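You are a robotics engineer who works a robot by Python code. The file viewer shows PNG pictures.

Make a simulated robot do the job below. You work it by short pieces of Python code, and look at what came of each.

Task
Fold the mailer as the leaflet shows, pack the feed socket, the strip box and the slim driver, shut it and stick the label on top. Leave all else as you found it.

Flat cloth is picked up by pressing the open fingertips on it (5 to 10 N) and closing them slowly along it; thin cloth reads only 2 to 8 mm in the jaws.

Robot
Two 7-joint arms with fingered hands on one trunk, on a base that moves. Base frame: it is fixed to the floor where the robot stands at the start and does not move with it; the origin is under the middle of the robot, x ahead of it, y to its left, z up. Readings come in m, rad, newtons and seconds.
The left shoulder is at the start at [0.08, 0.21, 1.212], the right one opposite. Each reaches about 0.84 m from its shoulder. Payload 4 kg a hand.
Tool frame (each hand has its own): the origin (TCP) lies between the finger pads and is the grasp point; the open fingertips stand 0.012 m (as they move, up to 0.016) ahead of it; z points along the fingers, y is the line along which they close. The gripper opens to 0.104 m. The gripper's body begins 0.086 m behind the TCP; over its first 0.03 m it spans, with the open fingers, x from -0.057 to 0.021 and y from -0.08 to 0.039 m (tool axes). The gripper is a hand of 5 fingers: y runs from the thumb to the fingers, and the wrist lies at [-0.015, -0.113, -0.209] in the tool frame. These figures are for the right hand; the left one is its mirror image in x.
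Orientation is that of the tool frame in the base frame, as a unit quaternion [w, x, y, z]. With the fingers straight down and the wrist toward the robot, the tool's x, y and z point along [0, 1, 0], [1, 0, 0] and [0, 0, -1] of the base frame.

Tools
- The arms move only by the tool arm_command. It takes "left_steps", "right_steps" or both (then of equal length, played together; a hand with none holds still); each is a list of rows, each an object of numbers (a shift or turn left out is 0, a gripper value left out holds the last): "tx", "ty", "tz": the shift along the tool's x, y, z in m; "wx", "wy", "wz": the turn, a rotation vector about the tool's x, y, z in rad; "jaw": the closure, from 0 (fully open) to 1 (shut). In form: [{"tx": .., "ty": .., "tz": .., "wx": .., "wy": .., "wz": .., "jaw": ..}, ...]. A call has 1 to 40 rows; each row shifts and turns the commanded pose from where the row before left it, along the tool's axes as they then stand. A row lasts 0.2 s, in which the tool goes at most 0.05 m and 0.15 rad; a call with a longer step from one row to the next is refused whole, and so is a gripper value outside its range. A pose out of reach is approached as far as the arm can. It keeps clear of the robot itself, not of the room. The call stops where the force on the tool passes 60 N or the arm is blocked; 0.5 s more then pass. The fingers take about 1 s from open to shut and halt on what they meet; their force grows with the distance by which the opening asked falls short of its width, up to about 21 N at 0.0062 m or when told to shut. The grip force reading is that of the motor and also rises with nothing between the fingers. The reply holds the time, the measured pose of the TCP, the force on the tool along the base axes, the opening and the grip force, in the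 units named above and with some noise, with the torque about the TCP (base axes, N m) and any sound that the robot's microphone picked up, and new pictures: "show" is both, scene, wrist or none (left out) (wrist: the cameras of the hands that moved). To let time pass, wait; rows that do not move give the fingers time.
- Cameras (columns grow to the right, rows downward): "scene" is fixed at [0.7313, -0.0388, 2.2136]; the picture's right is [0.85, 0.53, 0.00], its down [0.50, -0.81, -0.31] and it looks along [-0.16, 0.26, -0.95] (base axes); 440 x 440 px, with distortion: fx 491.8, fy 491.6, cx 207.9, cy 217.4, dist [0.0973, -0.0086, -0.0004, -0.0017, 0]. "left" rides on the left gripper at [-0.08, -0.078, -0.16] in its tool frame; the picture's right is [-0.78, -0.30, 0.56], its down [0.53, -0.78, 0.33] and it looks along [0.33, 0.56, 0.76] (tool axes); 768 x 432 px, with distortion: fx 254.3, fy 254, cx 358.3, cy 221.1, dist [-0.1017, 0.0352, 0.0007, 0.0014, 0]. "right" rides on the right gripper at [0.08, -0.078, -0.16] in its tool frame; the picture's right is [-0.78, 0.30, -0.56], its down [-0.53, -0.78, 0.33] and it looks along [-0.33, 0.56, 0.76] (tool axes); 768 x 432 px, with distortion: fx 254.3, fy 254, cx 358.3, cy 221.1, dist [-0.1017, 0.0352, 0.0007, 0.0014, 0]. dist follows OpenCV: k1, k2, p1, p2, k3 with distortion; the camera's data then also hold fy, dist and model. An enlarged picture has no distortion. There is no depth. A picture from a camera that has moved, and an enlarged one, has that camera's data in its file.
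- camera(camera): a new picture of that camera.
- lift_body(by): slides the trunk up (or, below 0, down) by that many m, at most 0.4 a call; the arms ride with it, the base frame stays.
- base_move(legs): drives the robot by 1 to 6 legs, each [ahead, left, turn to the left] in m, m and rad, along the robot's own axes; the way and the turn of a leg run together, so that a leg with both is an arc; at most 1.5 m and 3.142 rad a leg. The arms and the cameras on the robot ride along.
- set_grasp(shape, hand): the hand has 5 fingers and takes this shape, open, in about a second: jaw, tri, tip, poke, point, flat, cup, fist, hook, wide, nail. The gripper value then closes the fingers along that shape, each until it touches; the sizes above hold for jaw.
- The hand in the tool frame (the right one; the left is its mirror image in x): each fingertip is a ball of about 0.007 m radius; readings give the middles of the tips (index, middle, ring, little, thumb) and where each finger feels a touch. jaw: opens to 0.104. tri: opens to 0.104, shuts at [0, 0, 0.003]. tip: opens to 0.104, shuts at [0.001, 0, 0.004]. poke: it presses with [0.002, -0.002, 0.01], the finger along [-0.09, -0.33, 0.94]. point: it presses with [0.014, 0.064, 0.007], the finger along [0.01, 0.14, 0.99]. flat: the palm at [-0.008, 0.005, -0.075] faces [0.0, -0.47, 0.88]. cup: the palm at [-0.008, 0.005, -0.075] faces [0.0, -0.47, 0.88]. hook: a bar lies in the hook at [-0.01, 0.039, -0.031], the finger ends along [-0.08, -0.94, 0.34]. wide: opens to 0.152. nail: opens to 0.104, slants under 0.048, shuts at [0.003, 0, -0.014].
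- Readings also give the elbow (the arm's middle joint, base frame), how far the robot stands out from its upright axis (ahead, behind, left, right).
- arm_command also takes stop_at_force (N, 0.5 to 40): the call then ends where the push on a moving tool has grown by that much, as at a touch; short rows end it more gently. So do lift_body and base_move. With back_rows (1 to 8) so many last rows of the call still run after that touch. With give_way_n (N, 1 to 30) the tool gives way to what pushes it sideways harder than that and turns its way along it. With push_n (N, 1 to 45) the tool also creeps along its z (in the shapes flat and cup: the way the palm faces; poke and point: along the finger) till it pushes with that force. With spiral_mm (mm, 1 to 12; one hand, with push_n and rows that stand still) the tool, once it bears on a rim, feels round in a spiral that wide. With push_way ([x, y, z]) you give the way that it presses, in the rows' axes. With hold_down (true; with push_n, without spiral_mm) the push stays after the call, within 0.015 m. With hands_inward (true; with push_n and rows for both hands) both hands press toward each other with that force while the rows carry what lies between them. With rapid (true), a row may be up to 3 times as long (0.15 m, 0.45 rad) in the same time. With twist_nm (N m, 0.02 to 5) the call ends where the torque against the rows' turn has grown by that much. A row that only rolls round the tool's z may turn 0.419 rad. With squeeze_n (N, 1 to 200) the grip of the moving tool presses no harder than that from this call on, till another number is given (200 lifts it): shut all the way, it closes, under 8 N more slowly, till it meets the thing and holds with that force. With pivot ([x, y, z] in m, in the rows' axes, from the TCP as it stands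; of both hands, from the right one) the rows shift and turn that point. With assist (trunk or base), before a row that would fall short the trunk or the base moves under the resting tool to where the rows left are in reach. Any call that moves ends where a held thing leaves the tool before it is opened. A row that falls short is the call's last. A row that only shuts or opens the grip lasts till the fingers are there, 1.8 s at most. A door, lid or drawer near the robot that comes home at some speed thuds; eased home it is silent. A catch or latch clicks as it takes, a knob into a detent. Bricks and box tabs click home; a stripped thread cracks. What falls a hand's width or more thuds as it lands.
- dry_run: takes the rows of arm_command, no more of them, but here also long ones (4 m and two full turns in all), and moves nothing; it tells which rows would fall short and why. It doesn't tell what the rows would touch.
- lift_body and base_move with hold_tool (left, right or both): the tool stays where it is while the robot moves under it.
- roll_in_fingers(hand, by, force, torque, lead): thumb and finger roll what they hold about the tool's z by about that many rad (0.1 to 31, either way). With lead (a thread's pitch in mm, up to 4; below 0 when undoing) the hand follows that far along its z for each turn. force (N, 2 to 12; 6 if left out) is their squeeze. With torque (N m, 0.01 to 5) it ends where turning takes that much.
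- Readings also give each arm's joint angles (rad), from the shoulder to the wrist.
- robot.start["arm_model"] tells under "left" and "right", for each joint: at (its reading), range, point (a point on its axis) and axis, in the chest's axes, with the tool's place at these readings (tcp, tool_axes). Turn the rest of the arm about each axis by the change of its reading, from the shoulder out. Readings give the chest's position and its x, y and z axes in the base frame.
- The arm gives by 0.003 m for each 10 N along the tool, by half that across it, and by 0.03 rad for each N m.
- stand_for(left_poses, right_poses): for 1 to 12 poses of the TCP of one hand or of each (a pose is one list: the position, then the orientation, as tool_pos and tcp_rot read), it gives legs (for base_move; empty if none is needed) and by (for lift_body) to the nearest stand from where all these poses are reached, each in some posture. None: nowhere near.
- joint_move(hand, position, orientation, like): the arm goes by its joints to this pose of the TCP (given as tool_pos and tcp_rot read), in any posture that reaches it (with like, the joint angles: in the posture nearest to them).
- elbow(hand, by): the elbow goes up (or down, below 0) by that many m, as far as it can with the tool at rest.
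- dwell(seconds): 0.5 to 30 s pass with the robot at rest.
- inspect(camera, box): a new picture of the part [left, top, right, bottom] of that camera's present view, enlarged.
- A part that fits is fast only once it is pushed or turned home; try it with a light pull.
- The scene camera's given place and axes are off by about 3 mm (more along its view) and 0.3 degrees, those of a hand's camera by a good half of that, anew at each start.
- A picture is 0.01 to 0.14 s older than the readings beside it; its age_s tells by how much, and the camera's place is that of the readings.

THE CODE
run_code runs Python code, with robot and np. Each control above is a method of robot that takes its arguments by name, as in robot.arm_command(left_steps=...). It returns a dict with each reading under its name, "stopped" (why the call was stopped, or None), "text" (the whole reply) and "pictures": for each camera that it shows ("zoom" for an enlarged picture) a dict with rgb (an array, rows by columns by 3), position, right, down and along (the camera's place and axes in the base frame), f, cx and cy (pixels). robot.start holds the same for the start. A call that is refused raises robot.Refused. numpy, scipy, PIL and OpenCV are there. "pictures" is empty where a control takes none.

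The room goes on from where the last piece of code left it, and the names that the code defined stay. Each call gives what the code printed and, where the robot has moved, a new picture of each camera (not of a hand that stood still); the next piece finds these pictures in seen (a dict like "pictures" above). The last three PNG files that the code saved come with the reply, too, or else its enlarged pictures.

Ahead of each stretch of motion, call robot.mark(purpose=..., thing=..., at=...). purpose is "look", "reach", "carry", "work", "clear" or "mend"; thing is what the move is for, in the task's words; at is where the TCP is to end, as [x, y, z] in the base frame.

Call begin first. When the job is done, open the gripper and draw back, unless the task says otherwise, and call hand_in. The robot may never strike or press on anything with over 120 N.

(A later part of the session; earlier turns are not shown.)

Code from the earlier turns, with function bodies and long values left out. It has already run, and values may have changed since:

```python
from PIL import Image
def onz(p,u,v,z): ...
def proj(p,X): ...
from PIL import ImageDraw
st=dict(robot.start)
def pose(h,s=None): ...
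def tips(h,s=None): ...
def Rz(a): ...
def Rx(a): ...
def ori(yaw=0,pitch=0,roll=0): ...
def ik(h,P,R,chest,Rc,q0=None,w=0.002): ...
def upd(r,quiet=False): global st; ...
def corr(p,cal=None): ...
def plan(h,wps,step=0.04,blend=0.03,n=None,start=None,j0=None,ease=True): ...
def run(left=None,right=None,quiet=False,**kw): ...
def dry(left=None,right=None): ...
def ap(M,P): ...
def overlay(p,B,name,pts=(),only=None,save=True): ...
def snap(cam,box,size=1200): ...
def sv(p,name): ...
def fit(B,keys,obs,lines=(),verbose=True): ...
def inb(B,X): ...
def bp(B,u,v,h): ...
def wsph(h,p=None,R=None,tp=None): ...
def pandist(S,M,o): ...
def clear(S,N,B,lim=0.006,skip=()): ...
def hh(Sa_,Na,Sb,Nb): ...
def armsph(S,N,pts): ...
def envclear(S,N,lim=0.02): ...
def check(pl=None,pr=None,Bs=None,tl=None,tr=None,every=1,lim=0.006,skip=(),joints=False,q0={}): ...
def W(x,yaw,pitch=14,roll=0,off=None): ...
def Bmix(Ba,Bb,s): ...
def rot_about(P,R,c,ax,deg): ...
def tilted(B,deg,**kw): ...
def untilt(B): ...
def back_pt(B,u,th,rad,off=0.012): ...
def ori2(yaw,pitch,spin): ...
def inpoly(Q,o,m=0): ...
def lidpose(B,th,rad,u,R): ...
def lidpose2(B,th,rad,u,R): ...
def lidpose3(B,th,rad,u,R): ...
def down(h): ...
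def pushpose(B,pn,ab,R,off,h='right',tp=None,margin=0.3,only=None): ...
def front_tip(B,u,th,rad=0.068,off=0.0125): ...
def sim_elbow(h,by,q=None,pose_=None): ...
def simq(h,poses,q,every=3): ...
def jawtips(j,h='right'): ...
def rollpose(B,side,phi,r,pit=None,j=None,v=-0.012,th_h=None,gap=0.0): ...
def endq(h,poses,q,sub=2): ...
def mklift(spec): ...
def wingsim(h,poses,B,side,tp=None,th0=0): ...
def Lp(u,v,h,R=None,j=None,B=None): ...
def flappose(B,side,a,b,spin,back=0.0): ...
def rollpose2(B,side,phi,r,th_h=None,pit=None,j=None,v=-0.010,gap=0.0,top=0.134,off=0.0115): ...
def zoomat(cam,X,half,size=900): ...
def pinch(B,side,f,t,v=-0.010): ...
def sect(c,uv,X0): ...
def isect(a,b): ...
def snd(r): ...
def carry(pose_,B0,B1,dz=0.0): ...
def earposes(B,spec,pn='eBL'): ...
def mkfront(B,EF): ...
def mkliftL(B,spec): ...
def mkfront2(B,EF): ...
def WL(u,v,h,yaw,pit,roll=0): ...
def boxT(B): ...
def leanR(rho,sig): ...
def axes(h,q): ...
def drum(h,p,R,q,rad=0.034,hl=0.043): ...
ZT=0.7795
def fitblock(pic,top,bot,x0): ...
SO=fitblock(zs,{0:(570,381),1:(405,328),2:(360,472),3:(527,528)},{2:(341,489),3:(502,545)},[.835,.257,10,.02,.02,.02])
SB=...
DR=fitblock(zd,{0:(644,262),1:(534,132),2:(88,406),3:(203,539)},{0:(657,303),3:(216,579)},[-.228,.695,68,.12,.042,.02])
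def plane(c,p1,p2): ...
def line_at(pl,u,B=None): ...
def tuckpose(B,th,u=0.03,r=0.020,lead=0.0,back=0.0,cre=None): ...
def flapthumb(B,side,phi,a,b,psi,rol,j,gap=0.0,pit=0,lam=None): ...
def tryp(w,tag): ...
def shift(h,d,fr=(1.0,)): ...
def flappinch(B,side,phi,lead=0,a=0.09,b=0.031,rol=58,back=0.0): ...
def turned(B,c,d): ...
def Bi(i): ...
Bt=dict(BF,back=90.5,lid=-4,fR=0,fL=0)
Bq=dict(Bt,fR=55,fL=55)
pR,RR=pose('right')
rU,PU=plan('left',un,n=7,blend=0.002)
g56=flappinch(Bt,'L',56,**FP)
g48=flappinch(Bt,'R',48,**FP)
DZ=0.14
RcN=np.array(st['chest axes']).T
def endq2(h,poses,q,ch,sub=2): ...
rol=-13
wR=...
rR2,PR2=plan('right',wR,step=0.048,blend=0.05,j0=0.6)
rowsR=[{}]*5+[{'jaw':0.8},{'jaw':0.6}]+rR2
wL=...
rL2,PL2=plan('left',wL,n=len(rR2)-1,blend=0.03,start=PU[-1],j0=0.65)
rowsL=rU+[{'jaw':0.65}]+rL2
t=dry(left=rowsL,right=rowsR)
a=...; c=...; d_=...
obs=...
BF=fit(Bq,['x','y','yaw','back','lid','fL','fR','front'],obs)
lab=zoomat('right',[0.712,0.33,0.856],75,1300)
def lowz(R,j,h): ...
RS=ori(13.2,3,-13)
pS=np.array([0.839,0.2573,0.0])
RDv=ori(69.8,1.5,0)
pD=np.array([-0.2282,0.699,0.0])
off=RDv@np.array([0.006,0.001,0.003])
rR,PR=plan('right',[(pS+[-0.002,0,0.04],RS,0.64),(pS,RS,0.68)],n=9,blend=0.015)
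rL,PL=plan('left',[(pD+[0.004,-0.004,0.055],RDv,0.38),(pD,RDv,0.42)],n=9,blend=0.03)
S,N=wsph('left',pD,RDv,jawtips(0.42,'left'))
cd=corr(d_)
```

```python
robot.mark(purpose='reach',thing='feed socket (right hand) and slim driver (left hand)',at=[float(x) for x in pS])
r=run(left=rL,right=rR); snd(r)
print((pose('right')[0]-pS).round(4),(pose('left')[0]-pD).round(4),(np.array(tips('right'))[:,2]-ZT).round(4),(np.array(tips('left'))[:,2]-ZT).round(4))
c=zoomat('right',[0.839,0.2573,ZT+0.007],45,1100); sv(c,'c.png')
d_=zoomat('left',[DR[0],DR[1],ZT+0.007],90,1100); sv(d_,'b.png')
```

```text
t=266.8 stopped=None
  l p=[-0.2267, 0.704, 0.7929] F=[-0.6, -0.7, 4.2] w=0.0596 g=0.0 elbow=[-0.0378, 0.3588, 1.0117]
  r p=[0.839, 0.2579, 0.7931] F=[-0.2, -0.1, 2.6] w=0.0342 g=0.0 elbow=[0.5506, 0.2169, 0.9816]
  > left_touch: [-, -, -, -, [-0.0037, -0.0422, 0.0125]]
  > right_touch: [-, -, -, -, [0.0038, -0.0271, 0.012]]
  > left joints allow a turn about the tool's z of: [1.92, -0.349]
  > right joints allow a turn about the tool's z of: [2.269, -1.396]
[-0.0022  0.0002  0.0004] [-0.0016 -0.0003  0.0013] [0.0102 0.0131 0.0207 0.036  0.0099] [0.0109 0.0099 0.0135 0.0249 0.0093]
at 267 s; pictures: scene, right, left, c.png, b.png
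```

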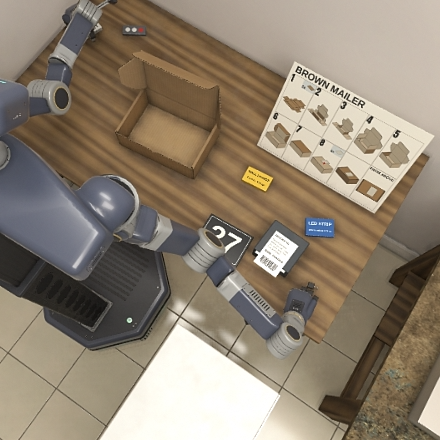

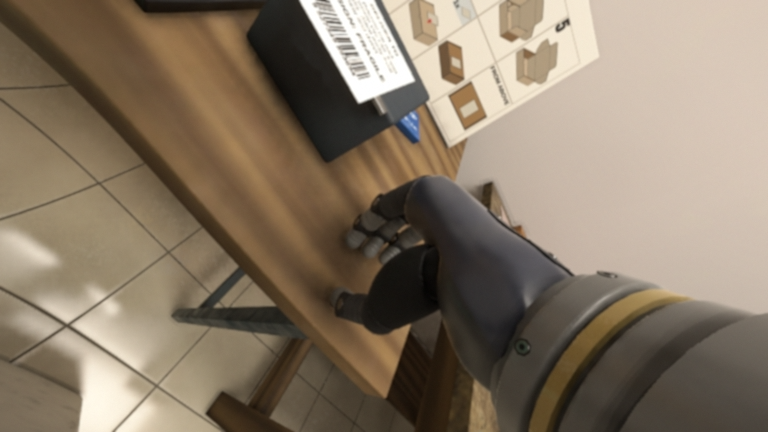

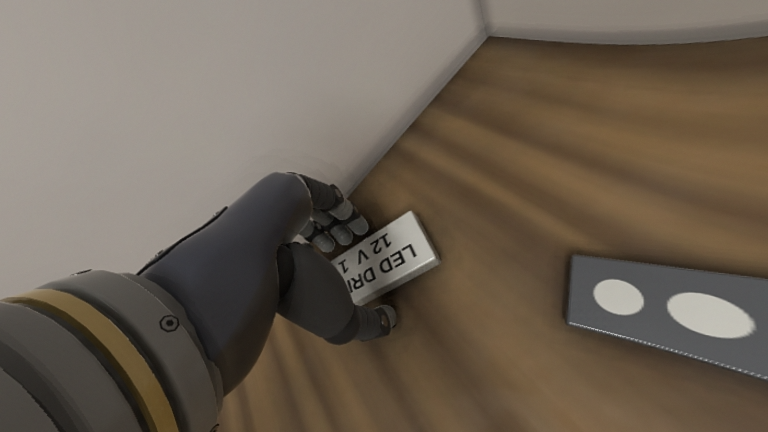

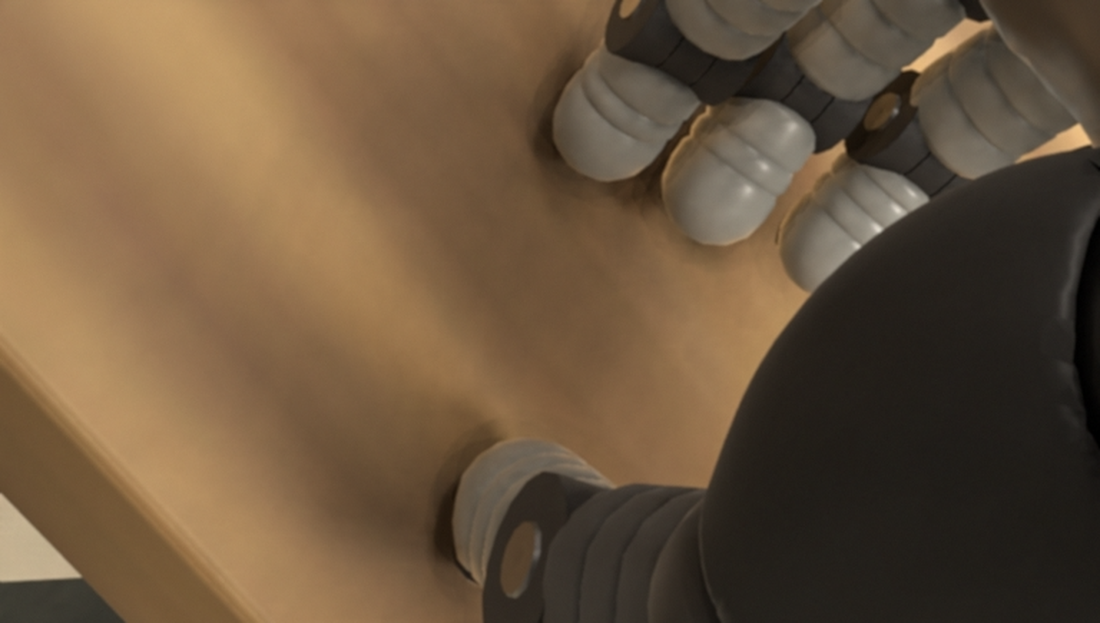

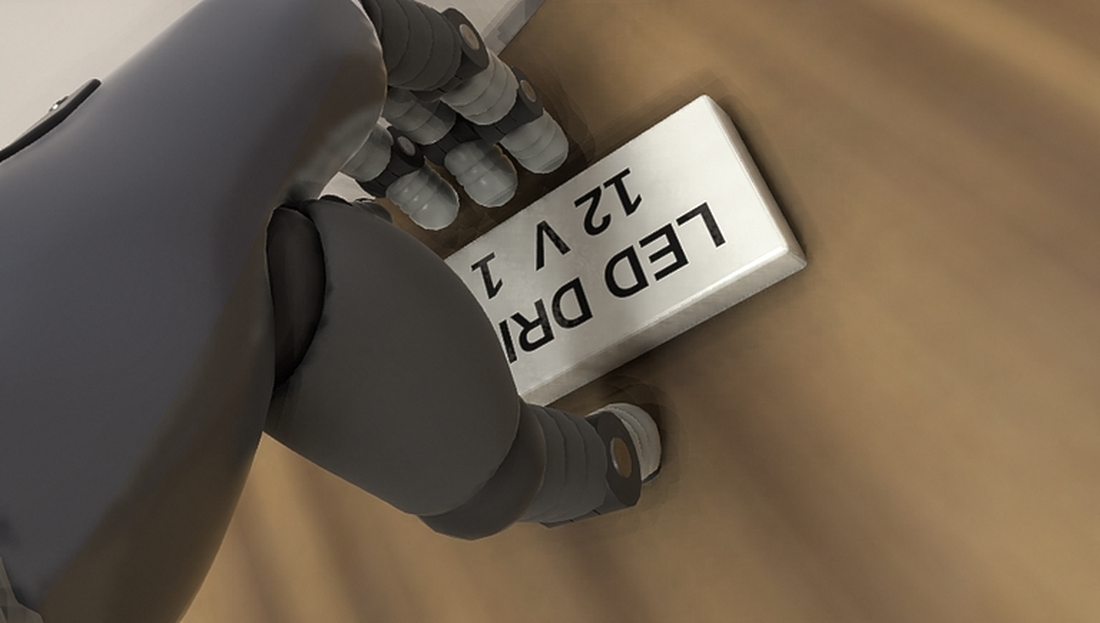

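```python
print(r['text'])
z=zoomat('scene',[0.839,0.2573,ZT+0.007],45,1100); cz_=corr(z); im=Image.fromarray(z['rgb']); dd=ImageDraw.Draw(im)
for X,col in[([0.839,0.2573,ZT+0.007],'red')]+[(t,'yellow') for t in tips('right')]:
    u,v=proj(cz_,X); dd.ellipse([u-6,v-6,u+6,v+6],outline=col)
im.save('a.png')
c=snap('right',[200,100,600,400],1200); sv(c,'c.png')
```

```text
clock: 266.8
left_tool_pos: [-0.2267, 0.704, 0.7929]
left_tcp_rot: [-0.004, -0.571, 0.821, 0.014]
left_wrist_force: [-0.6, -0.7, 4.2]
left_wrist_torque: [-0.04, -0.13, 0.0]
left_gripper_width: 0.0596
left_gripper_force: 0.0
left_shape: jaw
left_fingertips: [[-0.0054, 0.0367, 0.0036], [0.0109, 0.0373, 0.0044], [0.0284, 0.0386, 0.0007], [0.0416, 0.0366, -0.0109], [0.0002, -0.0383, 0.003]]
left_touch: [-, -, -, -, [-0.0037, -0.0422, 0.0125]]
left_joint angles: [0.005, 0.897, 0.426, 0.611, -0.932, -1.112, 1.141]
left_elbow: [-0.0378, 0.3588, 1.0117]
right_tool_pos: [0.839, 0.2579, 0.7931]
right_tcp_rot: [0.109, -0.115, 0.987, 0.038]
right_wrist_force: [-0.2, -0.1, 2.6]
right_wrist_torque: [-0.1, 0.03, -0.01]
right_gripper_width: 0.0342
right_gripper_force: 0.0
right_shape: jaw
right_fingertips: [[0.0052, 0.0242, 0.0035], [-0.0112, 0.0241, 0.0043], [-0.0267, 0.0235, 0.0], [-0.0414, 0.0259, -0.0122], [0.0004, -0.0246, 0.0024]]
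right_touch: [-, -, -, -, [0.0038, -0.0271, 0.012]]
right_joint angles: [1.223, 0.737, 0.773, 0.983, 0.225, -1.714, -2.096]
right_elbow: [0.5506, 0.2169, 0.9816]
left joints allow a turn about the tool's z of: [1.92, -0.349]
right joints allow a turn about the tool's z of: [2.269, -1.396]
trunk travel left (down, up): [-0.587, 0.253]
robot x, y, heading: [0.1683, 0.054, 1.577]
stands out: [0.688, 0.27, 0.458, 0.716]
chest position: [0.1669, 0.0578, 1.2136]
chest axes: [[-0.0078, 1.0, -0.0016], [-1.0, -0.0078, 0.0009], [0.0009, 0.0016, 1.0]]
at 267 s; pictures: a.png, c.png
```

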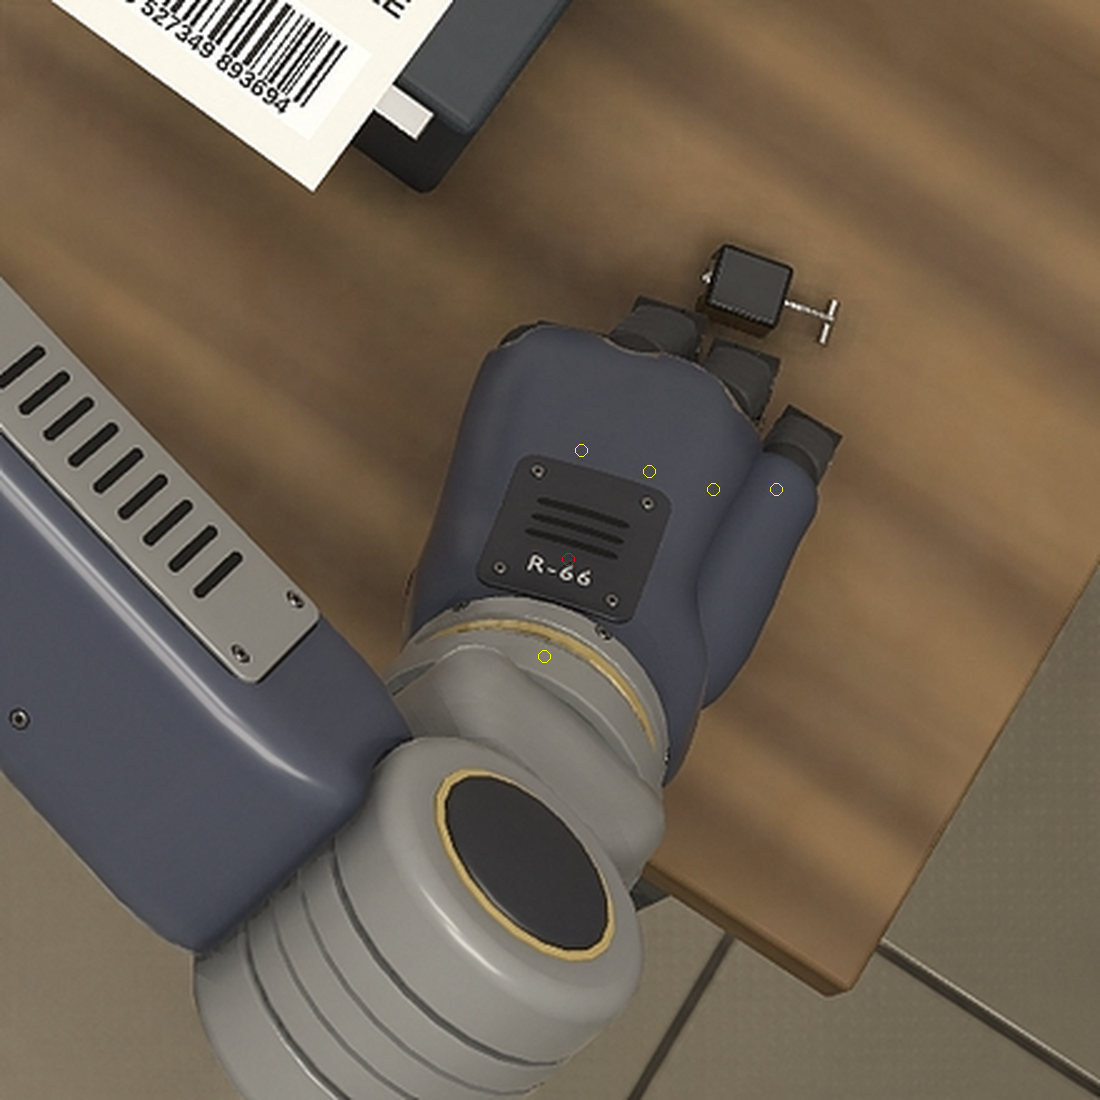

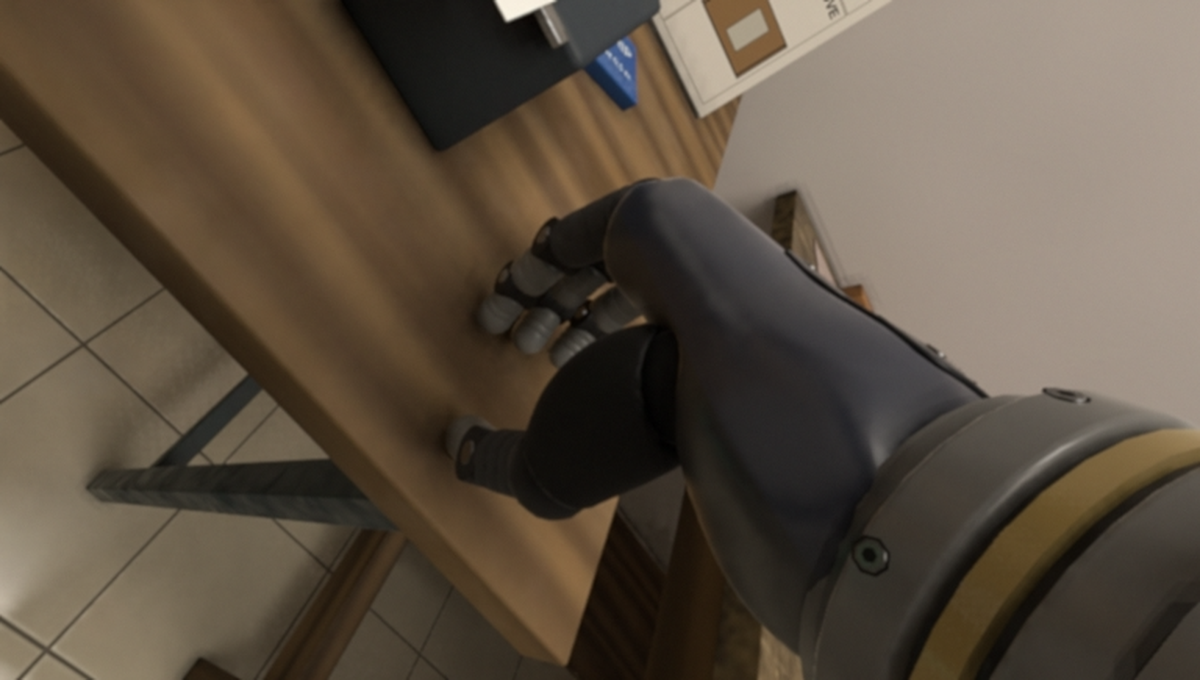

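```python
zs2=zoomat('scene',onz(cz_,750,285,ZT+0.012),12,800); sv(zs2,'a.png')
print(onz(cz_,750,283,ZT+0.015))
full=robot.camera(camera='scene')['pictures']['scene']
zz2=zoomat('scene',[0.72,0.42,0.8],75,1100); sv(zz2,'b.png')
```

```text
[0.8435 0.3354 0.7945]
at 267 s; pictures: a.png, b.png
```

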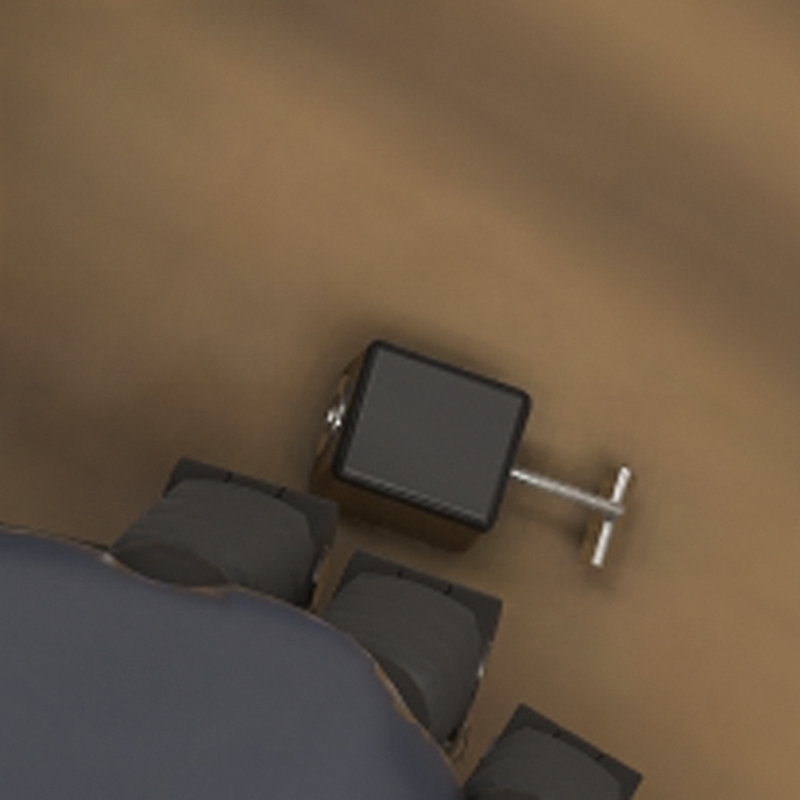

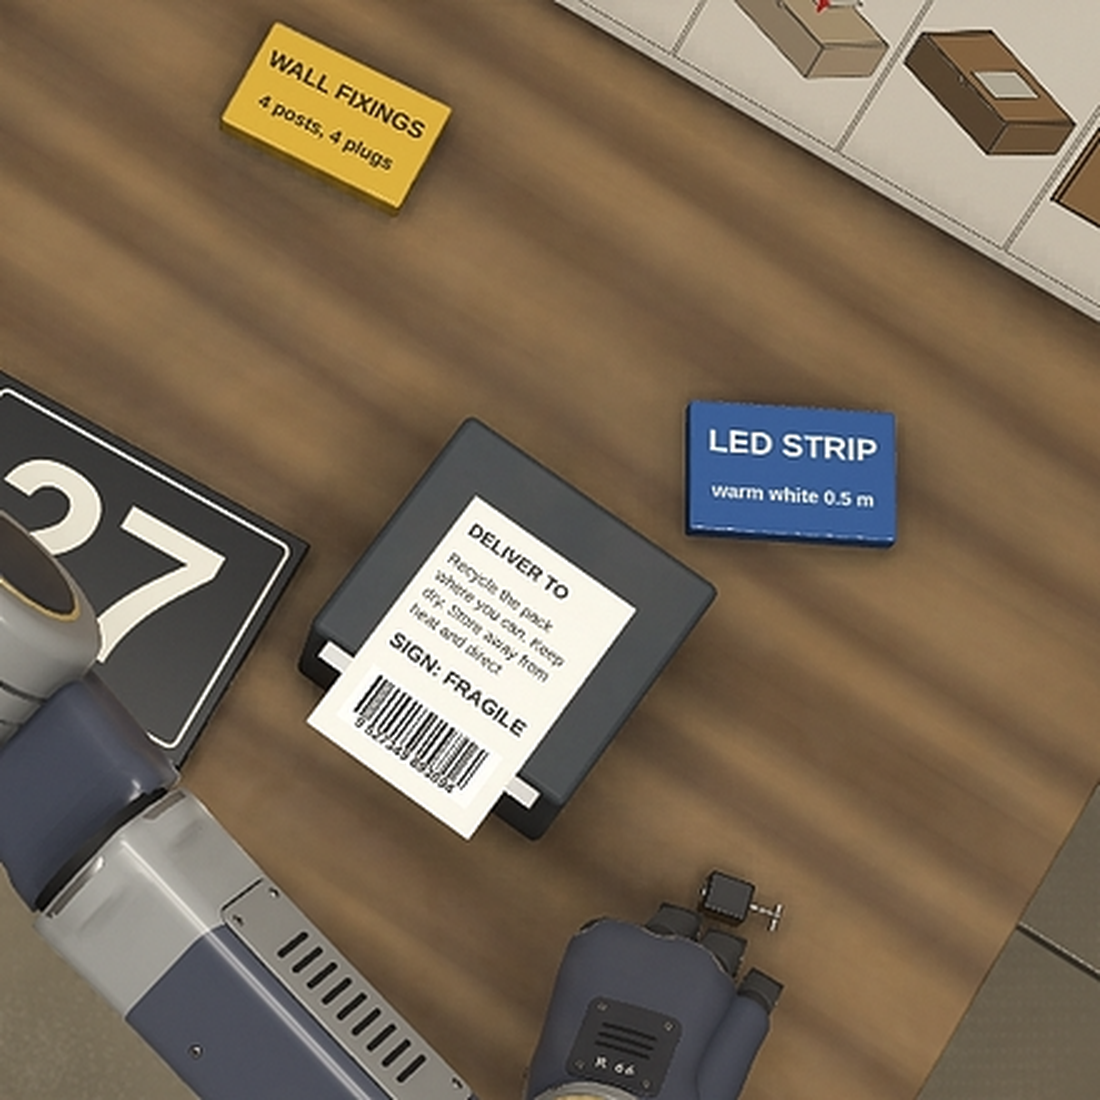

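```python
SO3=fitblock(zs2,{0:(533,396),1:(371,337),2:(330,474),3:(491,533)},{2:(308,493),3:(466,553)},[.8435,.3354,13,.017,.015,.015])
RS=ori(SO3[2],2,-13); pS=np.array([SO3[0]+0.0015,SO3[1],0.0]); off=RS@np.array([0.003,0,0.003]); pS[:2]-=off[:2]; pS[2]=0.7938
pR,RR=pose('right')
rR,PR=plan('right',[(pR+[0,0.004,0.036],RS,0.64),(pS+[0,-0.004,0.04],RS,0.62),(pS,RS,0.66)],n=10,blend=0.022)
check(None,PR,BF,tr=jawtips(0.64),every=2,joints=True)
print([round(float((p+R@jawtips(.64)[0])[2]-ZT),3) for p,R in PR],[round(float(p[1]),3) for p,R in PR])
rowsL=shift('left',[0,0,0.0012])+[{'jaw':0.55},{'jaw':0.7},{'jaw':0.85}]
t=dry(left=rowsL,right=rR)
if 'every row' in t:
    robot.mark(purpose='reach',thing='feed socket',at=[float(x) for x in pS])
    r=run(left=rowsL,right=rR,squeeze_n=12); snd(r)
    print((pose('right')[0]-pS).round(4),(np.array(tips('right'))[:,2]-ZT).round(4))
    c=zoomat('right',[SO3[0],SO3[1],ZT+0.007],45,1100); sv(c,'c.png')
    d_=zoomat('left',[DR[0],DR[1],ZT+0.007],90,1100); sv(d_,'b.png')
```

```text
[ 0.844   0.3355 11.3058  0.0175  0.0153  0.0122] res px [-0.1 -0.   1.2  0.4 -0.9 -0.5 -0.7 -0.5 -0.7  1.1  1.2 -0.4]
0 elbow-elbow 496  | L:  TABLE/thumbtip 2 WALL/ring 7 DRIVER/thumbtip 8  | R:  TABLE/thumbtip 2 [ 1.22  0.73  0.77  0.99  0.23 -1.71 -2.09]
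2 elbow-elbow 494  | R:   [ 1.19  0.74  0.77  1.05  0.22 -1.75 -2.05]
4 elbow-elbow 490  | R:   [ 1.13  0.76  0.77  1.09  0.21 -1.74 -1.97]
6 elbow-elbow 486  | R:   [ 1.08  0.78  0.76  1.05  0.21 -1.69 -1.91]
8 elbow-elbow 483  | R:   [ 1.06  0.77  0.76  0.98  0.21 -1.6  -1.93]
10 elbow-elbow 483  | R:  TABLE/idxtip 3 [ 1.07  0.76  0.76  0.94  0.21 -1.56 -1.94]
[0.01, 0.016, 0.028, 0.042, 0.047, 0.048, 0.048, 0.039, 0.025, 0.014, 0.01] [0.258, 0.259, 0.26, 0.269, 0.285, 0.301, 0.318, 0.331, 0.334, 0.335, 0.336]
every row is in reach
t=269.1 stopped=None
  l p=[-0.2262, 0.7041, 0.7927] F=[-0.4, 0.2, 1.4] w=0.0379 g=11.9 elbow=[-0.0391, 0.3566, 1.0087]
  r p=[0.8488, 0.3359, 0.7926] F=[0.1, 1.4, 0.9] w=0.0372 g=0.1 elbow=[0.5423, 0.2456, 0.9849]
  > left_touch: [[-0.0076, 0.0208, 0.0047], [0.0117, 0.0198, 0.0048], [0.0271, 0.02, 0.0004], -, [-0.0008, -0.0222, 0.0027]]
  > right_touch: [-, -, -, -, [0.0045, -0.0288, 0.0126]]
  > left joints allow a turn about the tool's z of: [1.92, -0.349]
  > right joints allow a turn about the tool's z of: [2.094, -1.222]
[ 0.0011  0.0001 -0.0012] [0.0092 0.0123 0.0201 0.035  0.0094]
at 269 s; pictures: scene, right, left, c.png, b.png
```

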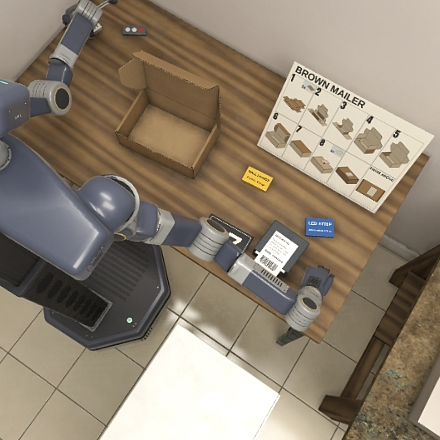

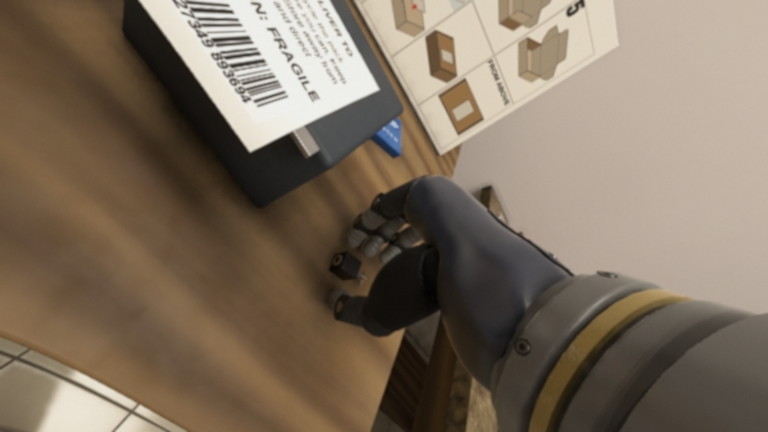

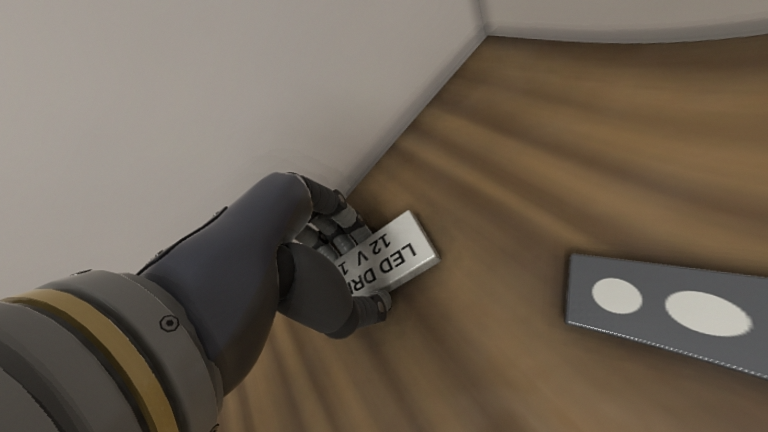

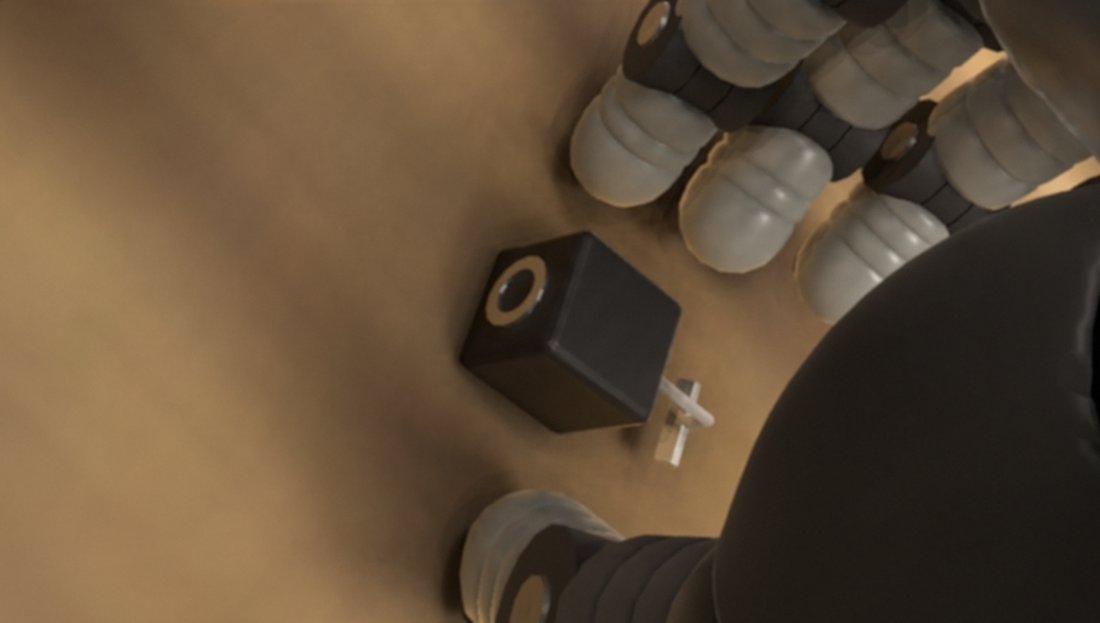

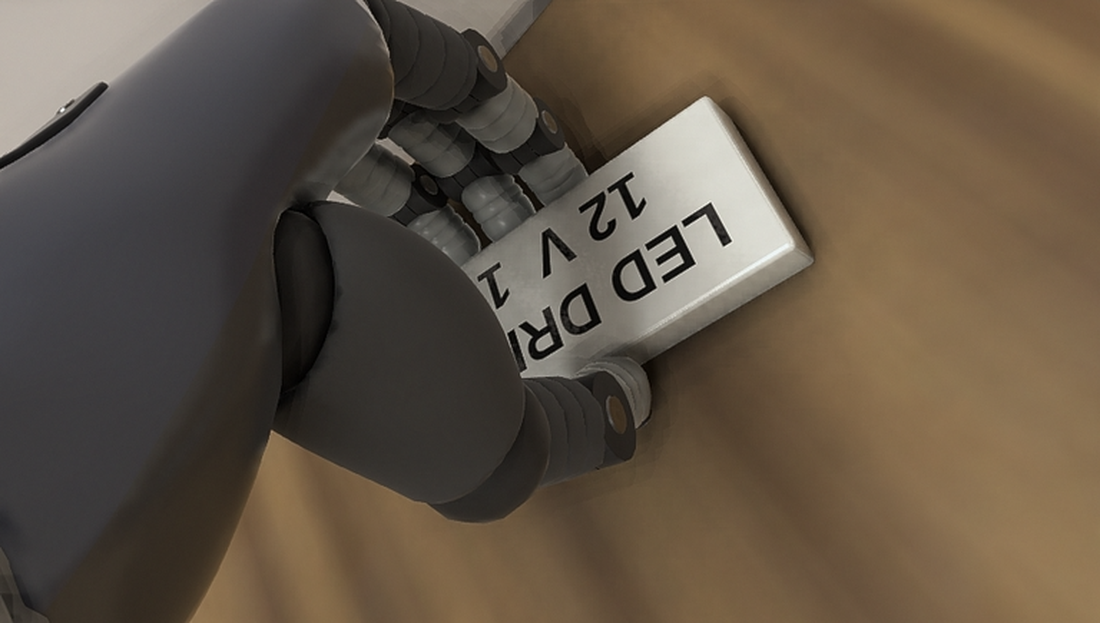

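```python
robot.mark(purpose='carry',thing='feed socket',at=[float(x) for x in bp(BF,0.0,-0.03,0.014)])
r=run(right=[dict(shift('right',[0,0,0.001])[0],jaw=0.78),{'jaw':0.93}],squeeze_n=12); snd(r)
c=zoomat('right',[SO3[0],SO3[1],ZT+0.007],45,1100); sv(c,'c.png')
pR,RR=pose('right'); hS=pR[2]-ZT
for dyaw in(0,15,30,45):
    for v in(-0.025,-0.035):
        R=Rz(dyaw)@RR; p=bp(BF,0.0,v,hS+0.001); S,N=wsph('right',p,R,jawtips(0.72)); q,e,_=ik('right',p,R,np.array(st['chest position']),RcN,np.array([-0.3,0.3,0.6,1.8,0.2,-1.5,-0.3]))
        print(dyaw,v,clear(S,N,BF,0.03,('base',)),q.round(2))
```

```text
t=270.5 stopped=None
  l p=[-0.2249, 0.7059, 0.793] F=[-0.1, 1.1, 1.5] w=0.0363 g=11.6 elbow=[-0.0391, 0.3566, 1.0087]
  r p=[0.8482, 0.3364, 0.7945] F=[0.5, 0.0, 0.2] w=0.013 g=12.0 elbow=[0.5423, 0.2456, 0.9849]
  > left_touch: [[-0.0069, 0.021, 0.0039], [0.0113, 0.0199, 0.0043], [0.0263, 0.0194, -0.0001], -, [-0.001, -0.0218, 0.004]]
  > right_touch: [[0.0064, 0.0072, 0.0034], [-0.014, 0.008, 0.0083], -, -, [0.0005, -0.0069, 0.0019]]
  > right joints allow a turn about the tool's z of: [4.189, -1.222]
0 -0.025 front/flange(in)30 front/palm(in)26 front/thenar(in)15 front/thumb(in)23 [-0.73  0.02  0.18  1.79 -0.43 -1.23  0.31]
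0 -0.035 front/palm(in)21 front/thenar(in)5 front/thumb(in)13 front/thumbtip(in)21 [-0.74 -0.01  0.16  1.82 -0.43 -1.24  0.33]
15 -0.025 front/flange(in)30 front/palm(in)23 front/thenar(in)11 front/thumb(in)22 [-0.67 -0.03  0.22  1.83 -0.19 -1.12 -0.06]
15 -0.035 front/palm(in)19 front/thenar(in)1 front/thumb(in)12 front/thumbtip(in)22 [-0.67 -0.06  0.2   1.86 -0.2  -1.12 -0.03]
30 -0.025 front/flange(in)30 front/palm(in)22 front/thenar(in)9 front/thumb(in)23 [-0.61 -0.03  0.28  1.84  0.09 -1.1  -0.47]
30 -0.035 front/flange(out)30 front/palm(in)19 front/thenar(in)0 front/thumb(in)13 front/thumbtip(in)24 [-0.62 -0.07  0.27  1.87  0.09 -1.09 -0.45]
45 -0.025 front/palm(in)23 front/thenar(in)10 front/thumb(in)25 [-0.55  0.    0.35  1.81  0.35 -1.19 -0.88]
45 -0.035 front/flange(in)30 front/palm(in)17 front/thenar(in)1 front/thumb(in)15 front/thumbtip(in)28 [-0.56 -0.03  0.34  1.84  0.35 -1.18 -0.86]
at 270 s; pictures: scene, right, c.png
```

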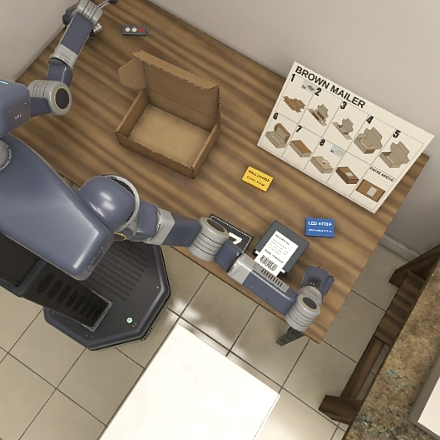

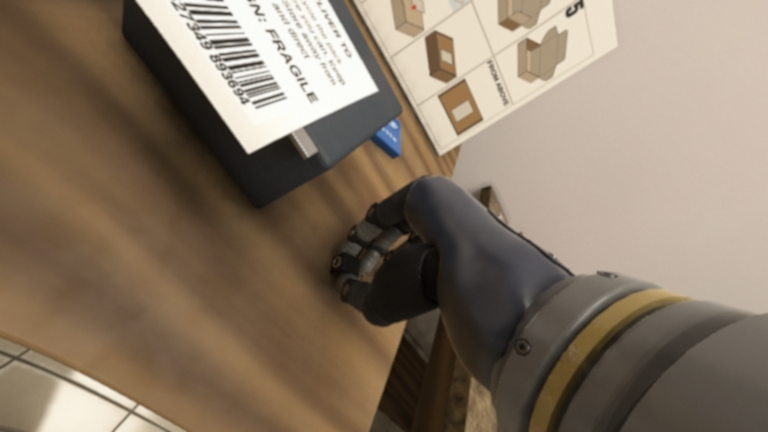

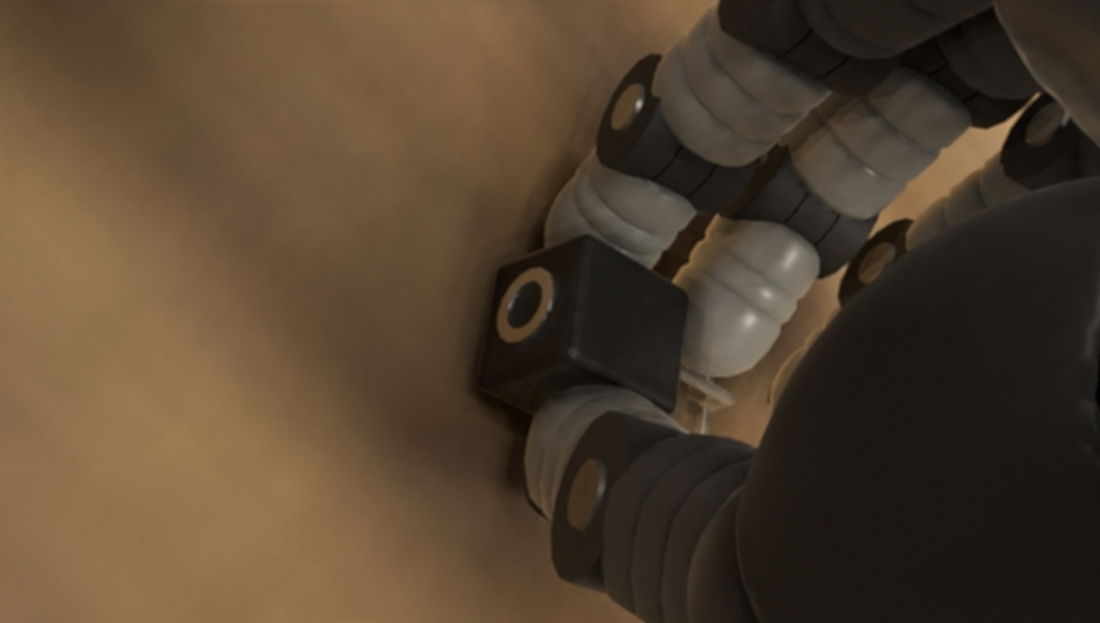

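```python
qn=np.array(st['right_joint angles'])
pP=bp(BF,0.0,-0.026,hS+0.0015)
w=[(pR+[0,0.004,0.095],Rx(4)@RR),(np.array([0.70,0.44,0.925]),Rx(8)@RR),(bp(BF,0.18,-0.05,0.135),Rx(8)@RR),(bp(BF,0.01,-0.024,0.135),Rx(3)@RR),(pP+[0,0,0.012],RR)]
rR,PR=plan('right',w,step=0.048,blend=0.05); print(len(rR))
Q,e=endq('right',PR,qn); print(e); print(Q[::2].round(2))
check(None,PR,BF,tr=jawtips(0.87),lim=0.025,every=2); dry(right=rR);
```

```text
20
8.970986395173826e-06
[[ 1.06  0.78  0.78  0.98  0.21 -1.61 -1.93]
 [ 0.99  0.82  0.79  1.18  0.24 -1.79 -1.82]
 [ 0.73  0.7   0.85  1.5   0.32 -1.84 -1.64]
 [ 0.44  0.55  0.89  1.76  0.39 -1.79 -1.43]
 [ 0.12  0.3   0.91  2.01  0.46 -1.66 -1.16]
 [-0.15  0.03  0.77  2.18  0.39 -1.44 -0.78]
 [-0.37 -0.06  0.52  2.24  0.09 -1.34 -0.39]
 [-0.57  0.03  0.31  2.19 -0.25 -1.45 -0.08]
 [-0.72  0.12  0.19  2.   -0.42 -1.47  0.15]
 [-0.73  0.04  0.18  1.85 -0.42 -1.3   0.27]]
0 elbow-elbow 484  | L:  TABLE/thumbtip 2 WALL/ring 14 DRIVER/ringtip -4  | R:  TABLE/idxtip 3 
2 elbow-elbow 487  | R:   
4 elbow-elbow 452  | R:   
6 elbow-elbow 392  | R:   
8 elbow-elbow 342  | R:   
10 elbow-elbow 345  | R:   
12 elbow-cam 322  | R:   
14 elbow-cam 232  | R: fR/ring(in)22  
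16 elbow-cam 144  | R:   
18 elbow-cam 103  | R:   
20 elbow-cam 108  | R: base/idx(in)23 base/idxtip(in)16 base/mid(in)23 base/midtip(in)20 base/thumbtip(in)18 front/thenar(in)18  
every row is in reach
at 270 s; pictures: scene
```

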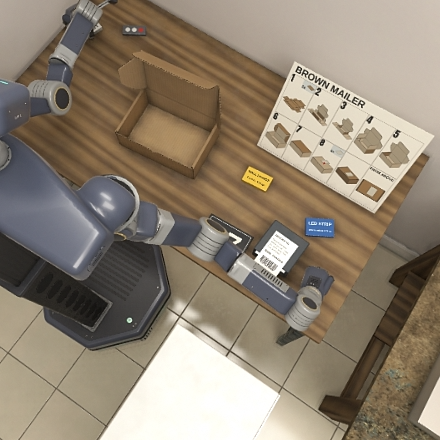

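```python
r=run(right=rR); snd(r)
if not r['stopped'] and st['right_gripper_width']>0.009:
    r=run(right=shift('right',[0,0,-0.0145],(0.35,0.35,0.3)),stop_at_force=2.5); snd(r)
print(inb(BF,pose('right')[0]).round(4),hS)
c=zoomat('right',pose('right')[0],60,1100); sv(c,'c.png')
```

```text
t=275.7 stopped=None
  l p=[-0.2261, 0.7038, 0.7919] F=[1.4, 0.1, 3.6] w=0.0372 g=11.4 elbow=[-0.0384, 0.3563, 1.01]
  r p=[0.2365, 0.4906, 0.8077] F=[0.2, -0.9, -0.4] w=0.0091 g=8.3 elbow=[0.3818, 0.1235, 0.9132]
  > left_touch: [[-0.0063, 0.0214, 0.0044], [0.01, 0.0201, 0.004], [0.0275, 0.0201, -0.0005], -, [-0.0001, -0.0229, 0.0033]]
  > right_touch: [[0.0054, 0.007, 0.0044], [-0.0076, 0.0047, 0.0027], -, -, [0.0003, -0.0076, 0.0033]]
  > right joints allow a turn about the tool's z of: [2.967, -1.92]
t=277.1 stopped=stopped in row 3 (right hand): the force on the tool changed by as much as was asked; the commanded pose now lies on the row's line, as far along as the tool got
  l p=[-0.226, 0.7036, 0.792] F=[-0.2, 0.3, 1.3] w=0.0372 g=11.5 elbow=[-0.0384, 0.3563, 1.01]
  r p=[0.2365, 0.4908, 0.7977] F=[0.7, 0.1, 1.1] w=0.0078 g=3.7 elbow=[0.3833, 0.1192, 0.91]
  > left_touch: [[-0.0056, 0.0213, 0.0043], [0.01, 0.0198, 0.0039], [0.0275, 0.0193, 0.0009], -, [-0.0001, -0.0218, 0.0036]]
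  > right_touch: [[0.0043, 0.0055, 0.0048], [-0.0096, 0.0068, 0.0065], -, -, [0.001, -0.0088, 0.0031]]
  > right joints allow a turn about the tool's z of: [2.967, -2.094]
  > stopped in row 3 (right hand): the force on the tool changed by as much as was asked; the commanded pose now lies on the row's line, as far along as the tool got
OTHER: ["stopped in row 3 (right hand): the force on the tool changed by as much as was asked; the commanded pose now lies on the row's line, as far along as the tool got"]
[ 0.0003 -0.0257  0.0152] 0.015000000000000013
at 277 s; pictures: scene, right, c.png
```

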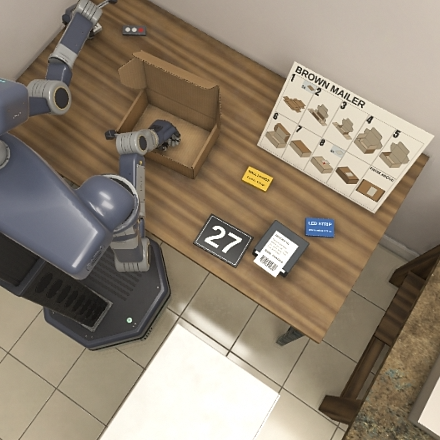

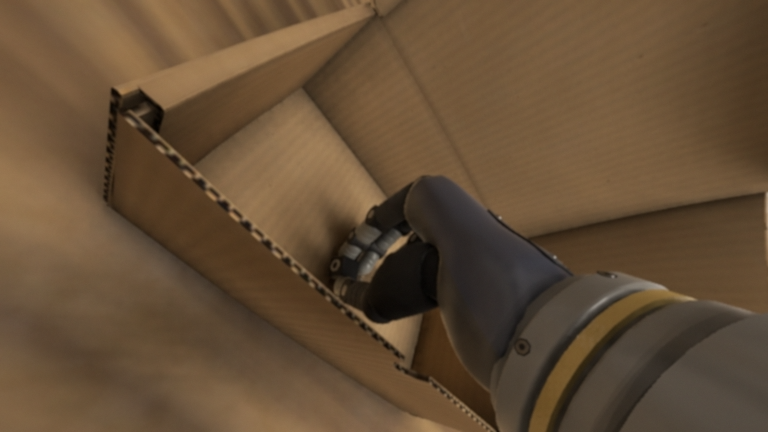

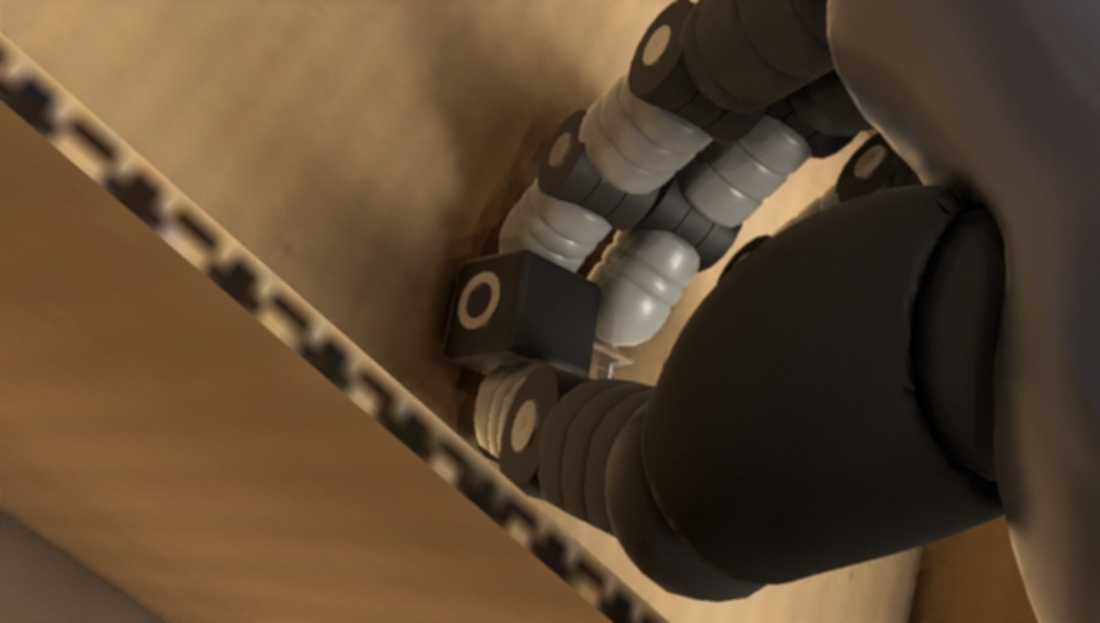

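```python
pR,RR=pose('right'); qn=np.array(st['right_joint angles'])
RB=ori(SB[2],1.0,-6); pB=np.array([SB[0],SB[1],0.0]); off=RB@np.array([-0.002,0,0.003]); pB[:2]-=off[:2]; pB[2]=0.7925
print((jawtips(0.45)@RB.T)[:,2].round(4))
w=[(bp(BF,0.006,-0.022,0.135),Rx(3)@RR,0.66),(bp(BF,0.18,-0.05,0.135),ori(16,8,-10),0.55),(np.array([0.70,0.50,0.915]),ori(24,4,-8),0.35),(pB+[-0.004,0.003,0.055],RB,0.27)]
rR,PR=plan('right',w,step=0.048,blend=0.045,j0=0.7); print(len(rR))
Q,e=endq('right',PR+[(pB,RB)],qn); print(e); print(Q[::4].round(2),Q[-1].round(2))
check(None,PR+[(pB,RB)],BF,tr=lambda i:jawtips(0.66 if i<8 else 0.3),lim=0.02,every=2); t=dry(right=[{'jaw':0.7}]+rR)
if 'every row' in t:
    robot.mark(purpose='reach',thing='strip box',at=[float(x) for x in pB])
    r=run(right=[{'jaw':0.7}]+rR); snd(r)
    c=zoomat('right',[SB[0],SB[1],ZT+0.007],85,1100); sv(c,'c.png')
    a=zoomat('scene',bp(Bt,0.0,0.03,0.15),78,1000); overlay(a,BF,'a.png')
```

```text
[-0.0034 -0.0022  0.0035  0.0208 -0.0031]
16
9.127905561305696e-06
[[-0.72  0.03  0.17  1.83 -0.42 -1.27  0.28]
 [-0.5   0.03  0.36  2.2  -0.09 -1.45 -0.2 ]
 [ 0.06  0.31  0.74  1.97  0.41 -1.72 -1.05]
 [ 0.64  0.8   0.65  1.23  0.27 -1.79 -1.55]
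 [ 0.89  0.95  0.59  0.56  0.2  -1.45 -1.8 ]] [ 0.89  0.95  0.59  0.56  0.2  -1.45 -1.8 ]
0 elbow-cam 114  | L:  TABLE/thumbtip 1 WALL/ring 13 DRIVER/idxtip -4  | R: base/idx(in)12 base/idxtip(in)4 base/mid(in)13 base/midtip(in)7 base/ringtip(in)15 base/thumb(in)19 base/thumbtip(in)4 front/thenar(in)13 TABLE/idxtip 7 
2 elbow-cam 103  | R:   
4 elbow-cam 159  | R:   
6 elbow-cam 265  | R: fR/ring(in)13 fR/ringtip(in)19  
8 elbow-elbow 340  | R:   
10 elbow-elbow 337  | R:   
12 elbow-elbow 388  | R:   
14 elbow-elbow 445  | R:   
16 elbow-elbow 475  | R:   
17 elbow-elbow 482  | R:  TABLE/idxtip 2 STRIP/thumbtip 8 
every row is in reach
t=282.0 stopped=None
  l p=[-0.2241, 0.7052, 0.7927] F=[0.7, 0.4, -1.0] w=0.0366 g=12.1 elbow=[-0.0337, 0.3576, 1.0121]
  r p=[0.7779, 0.5071, 0.8485] F=[0.0, 0.6, -0.6] w=0.0764 g=0.1 elbow=[0.541, 0.303, 1.0297]
  > left_touch: [[-0.0058, 0.0213, 0.0042], [0.0102, 0.0209, 0.0041], [0.0273, 0.0202, -0.0004], -, [-0.0001, -0.0211, 0.0036]]
  > right joints allow a turn about the tool's z of: [3.316, -0.524]
at 282 s; pictures: scene, right, c.png, a.png
```

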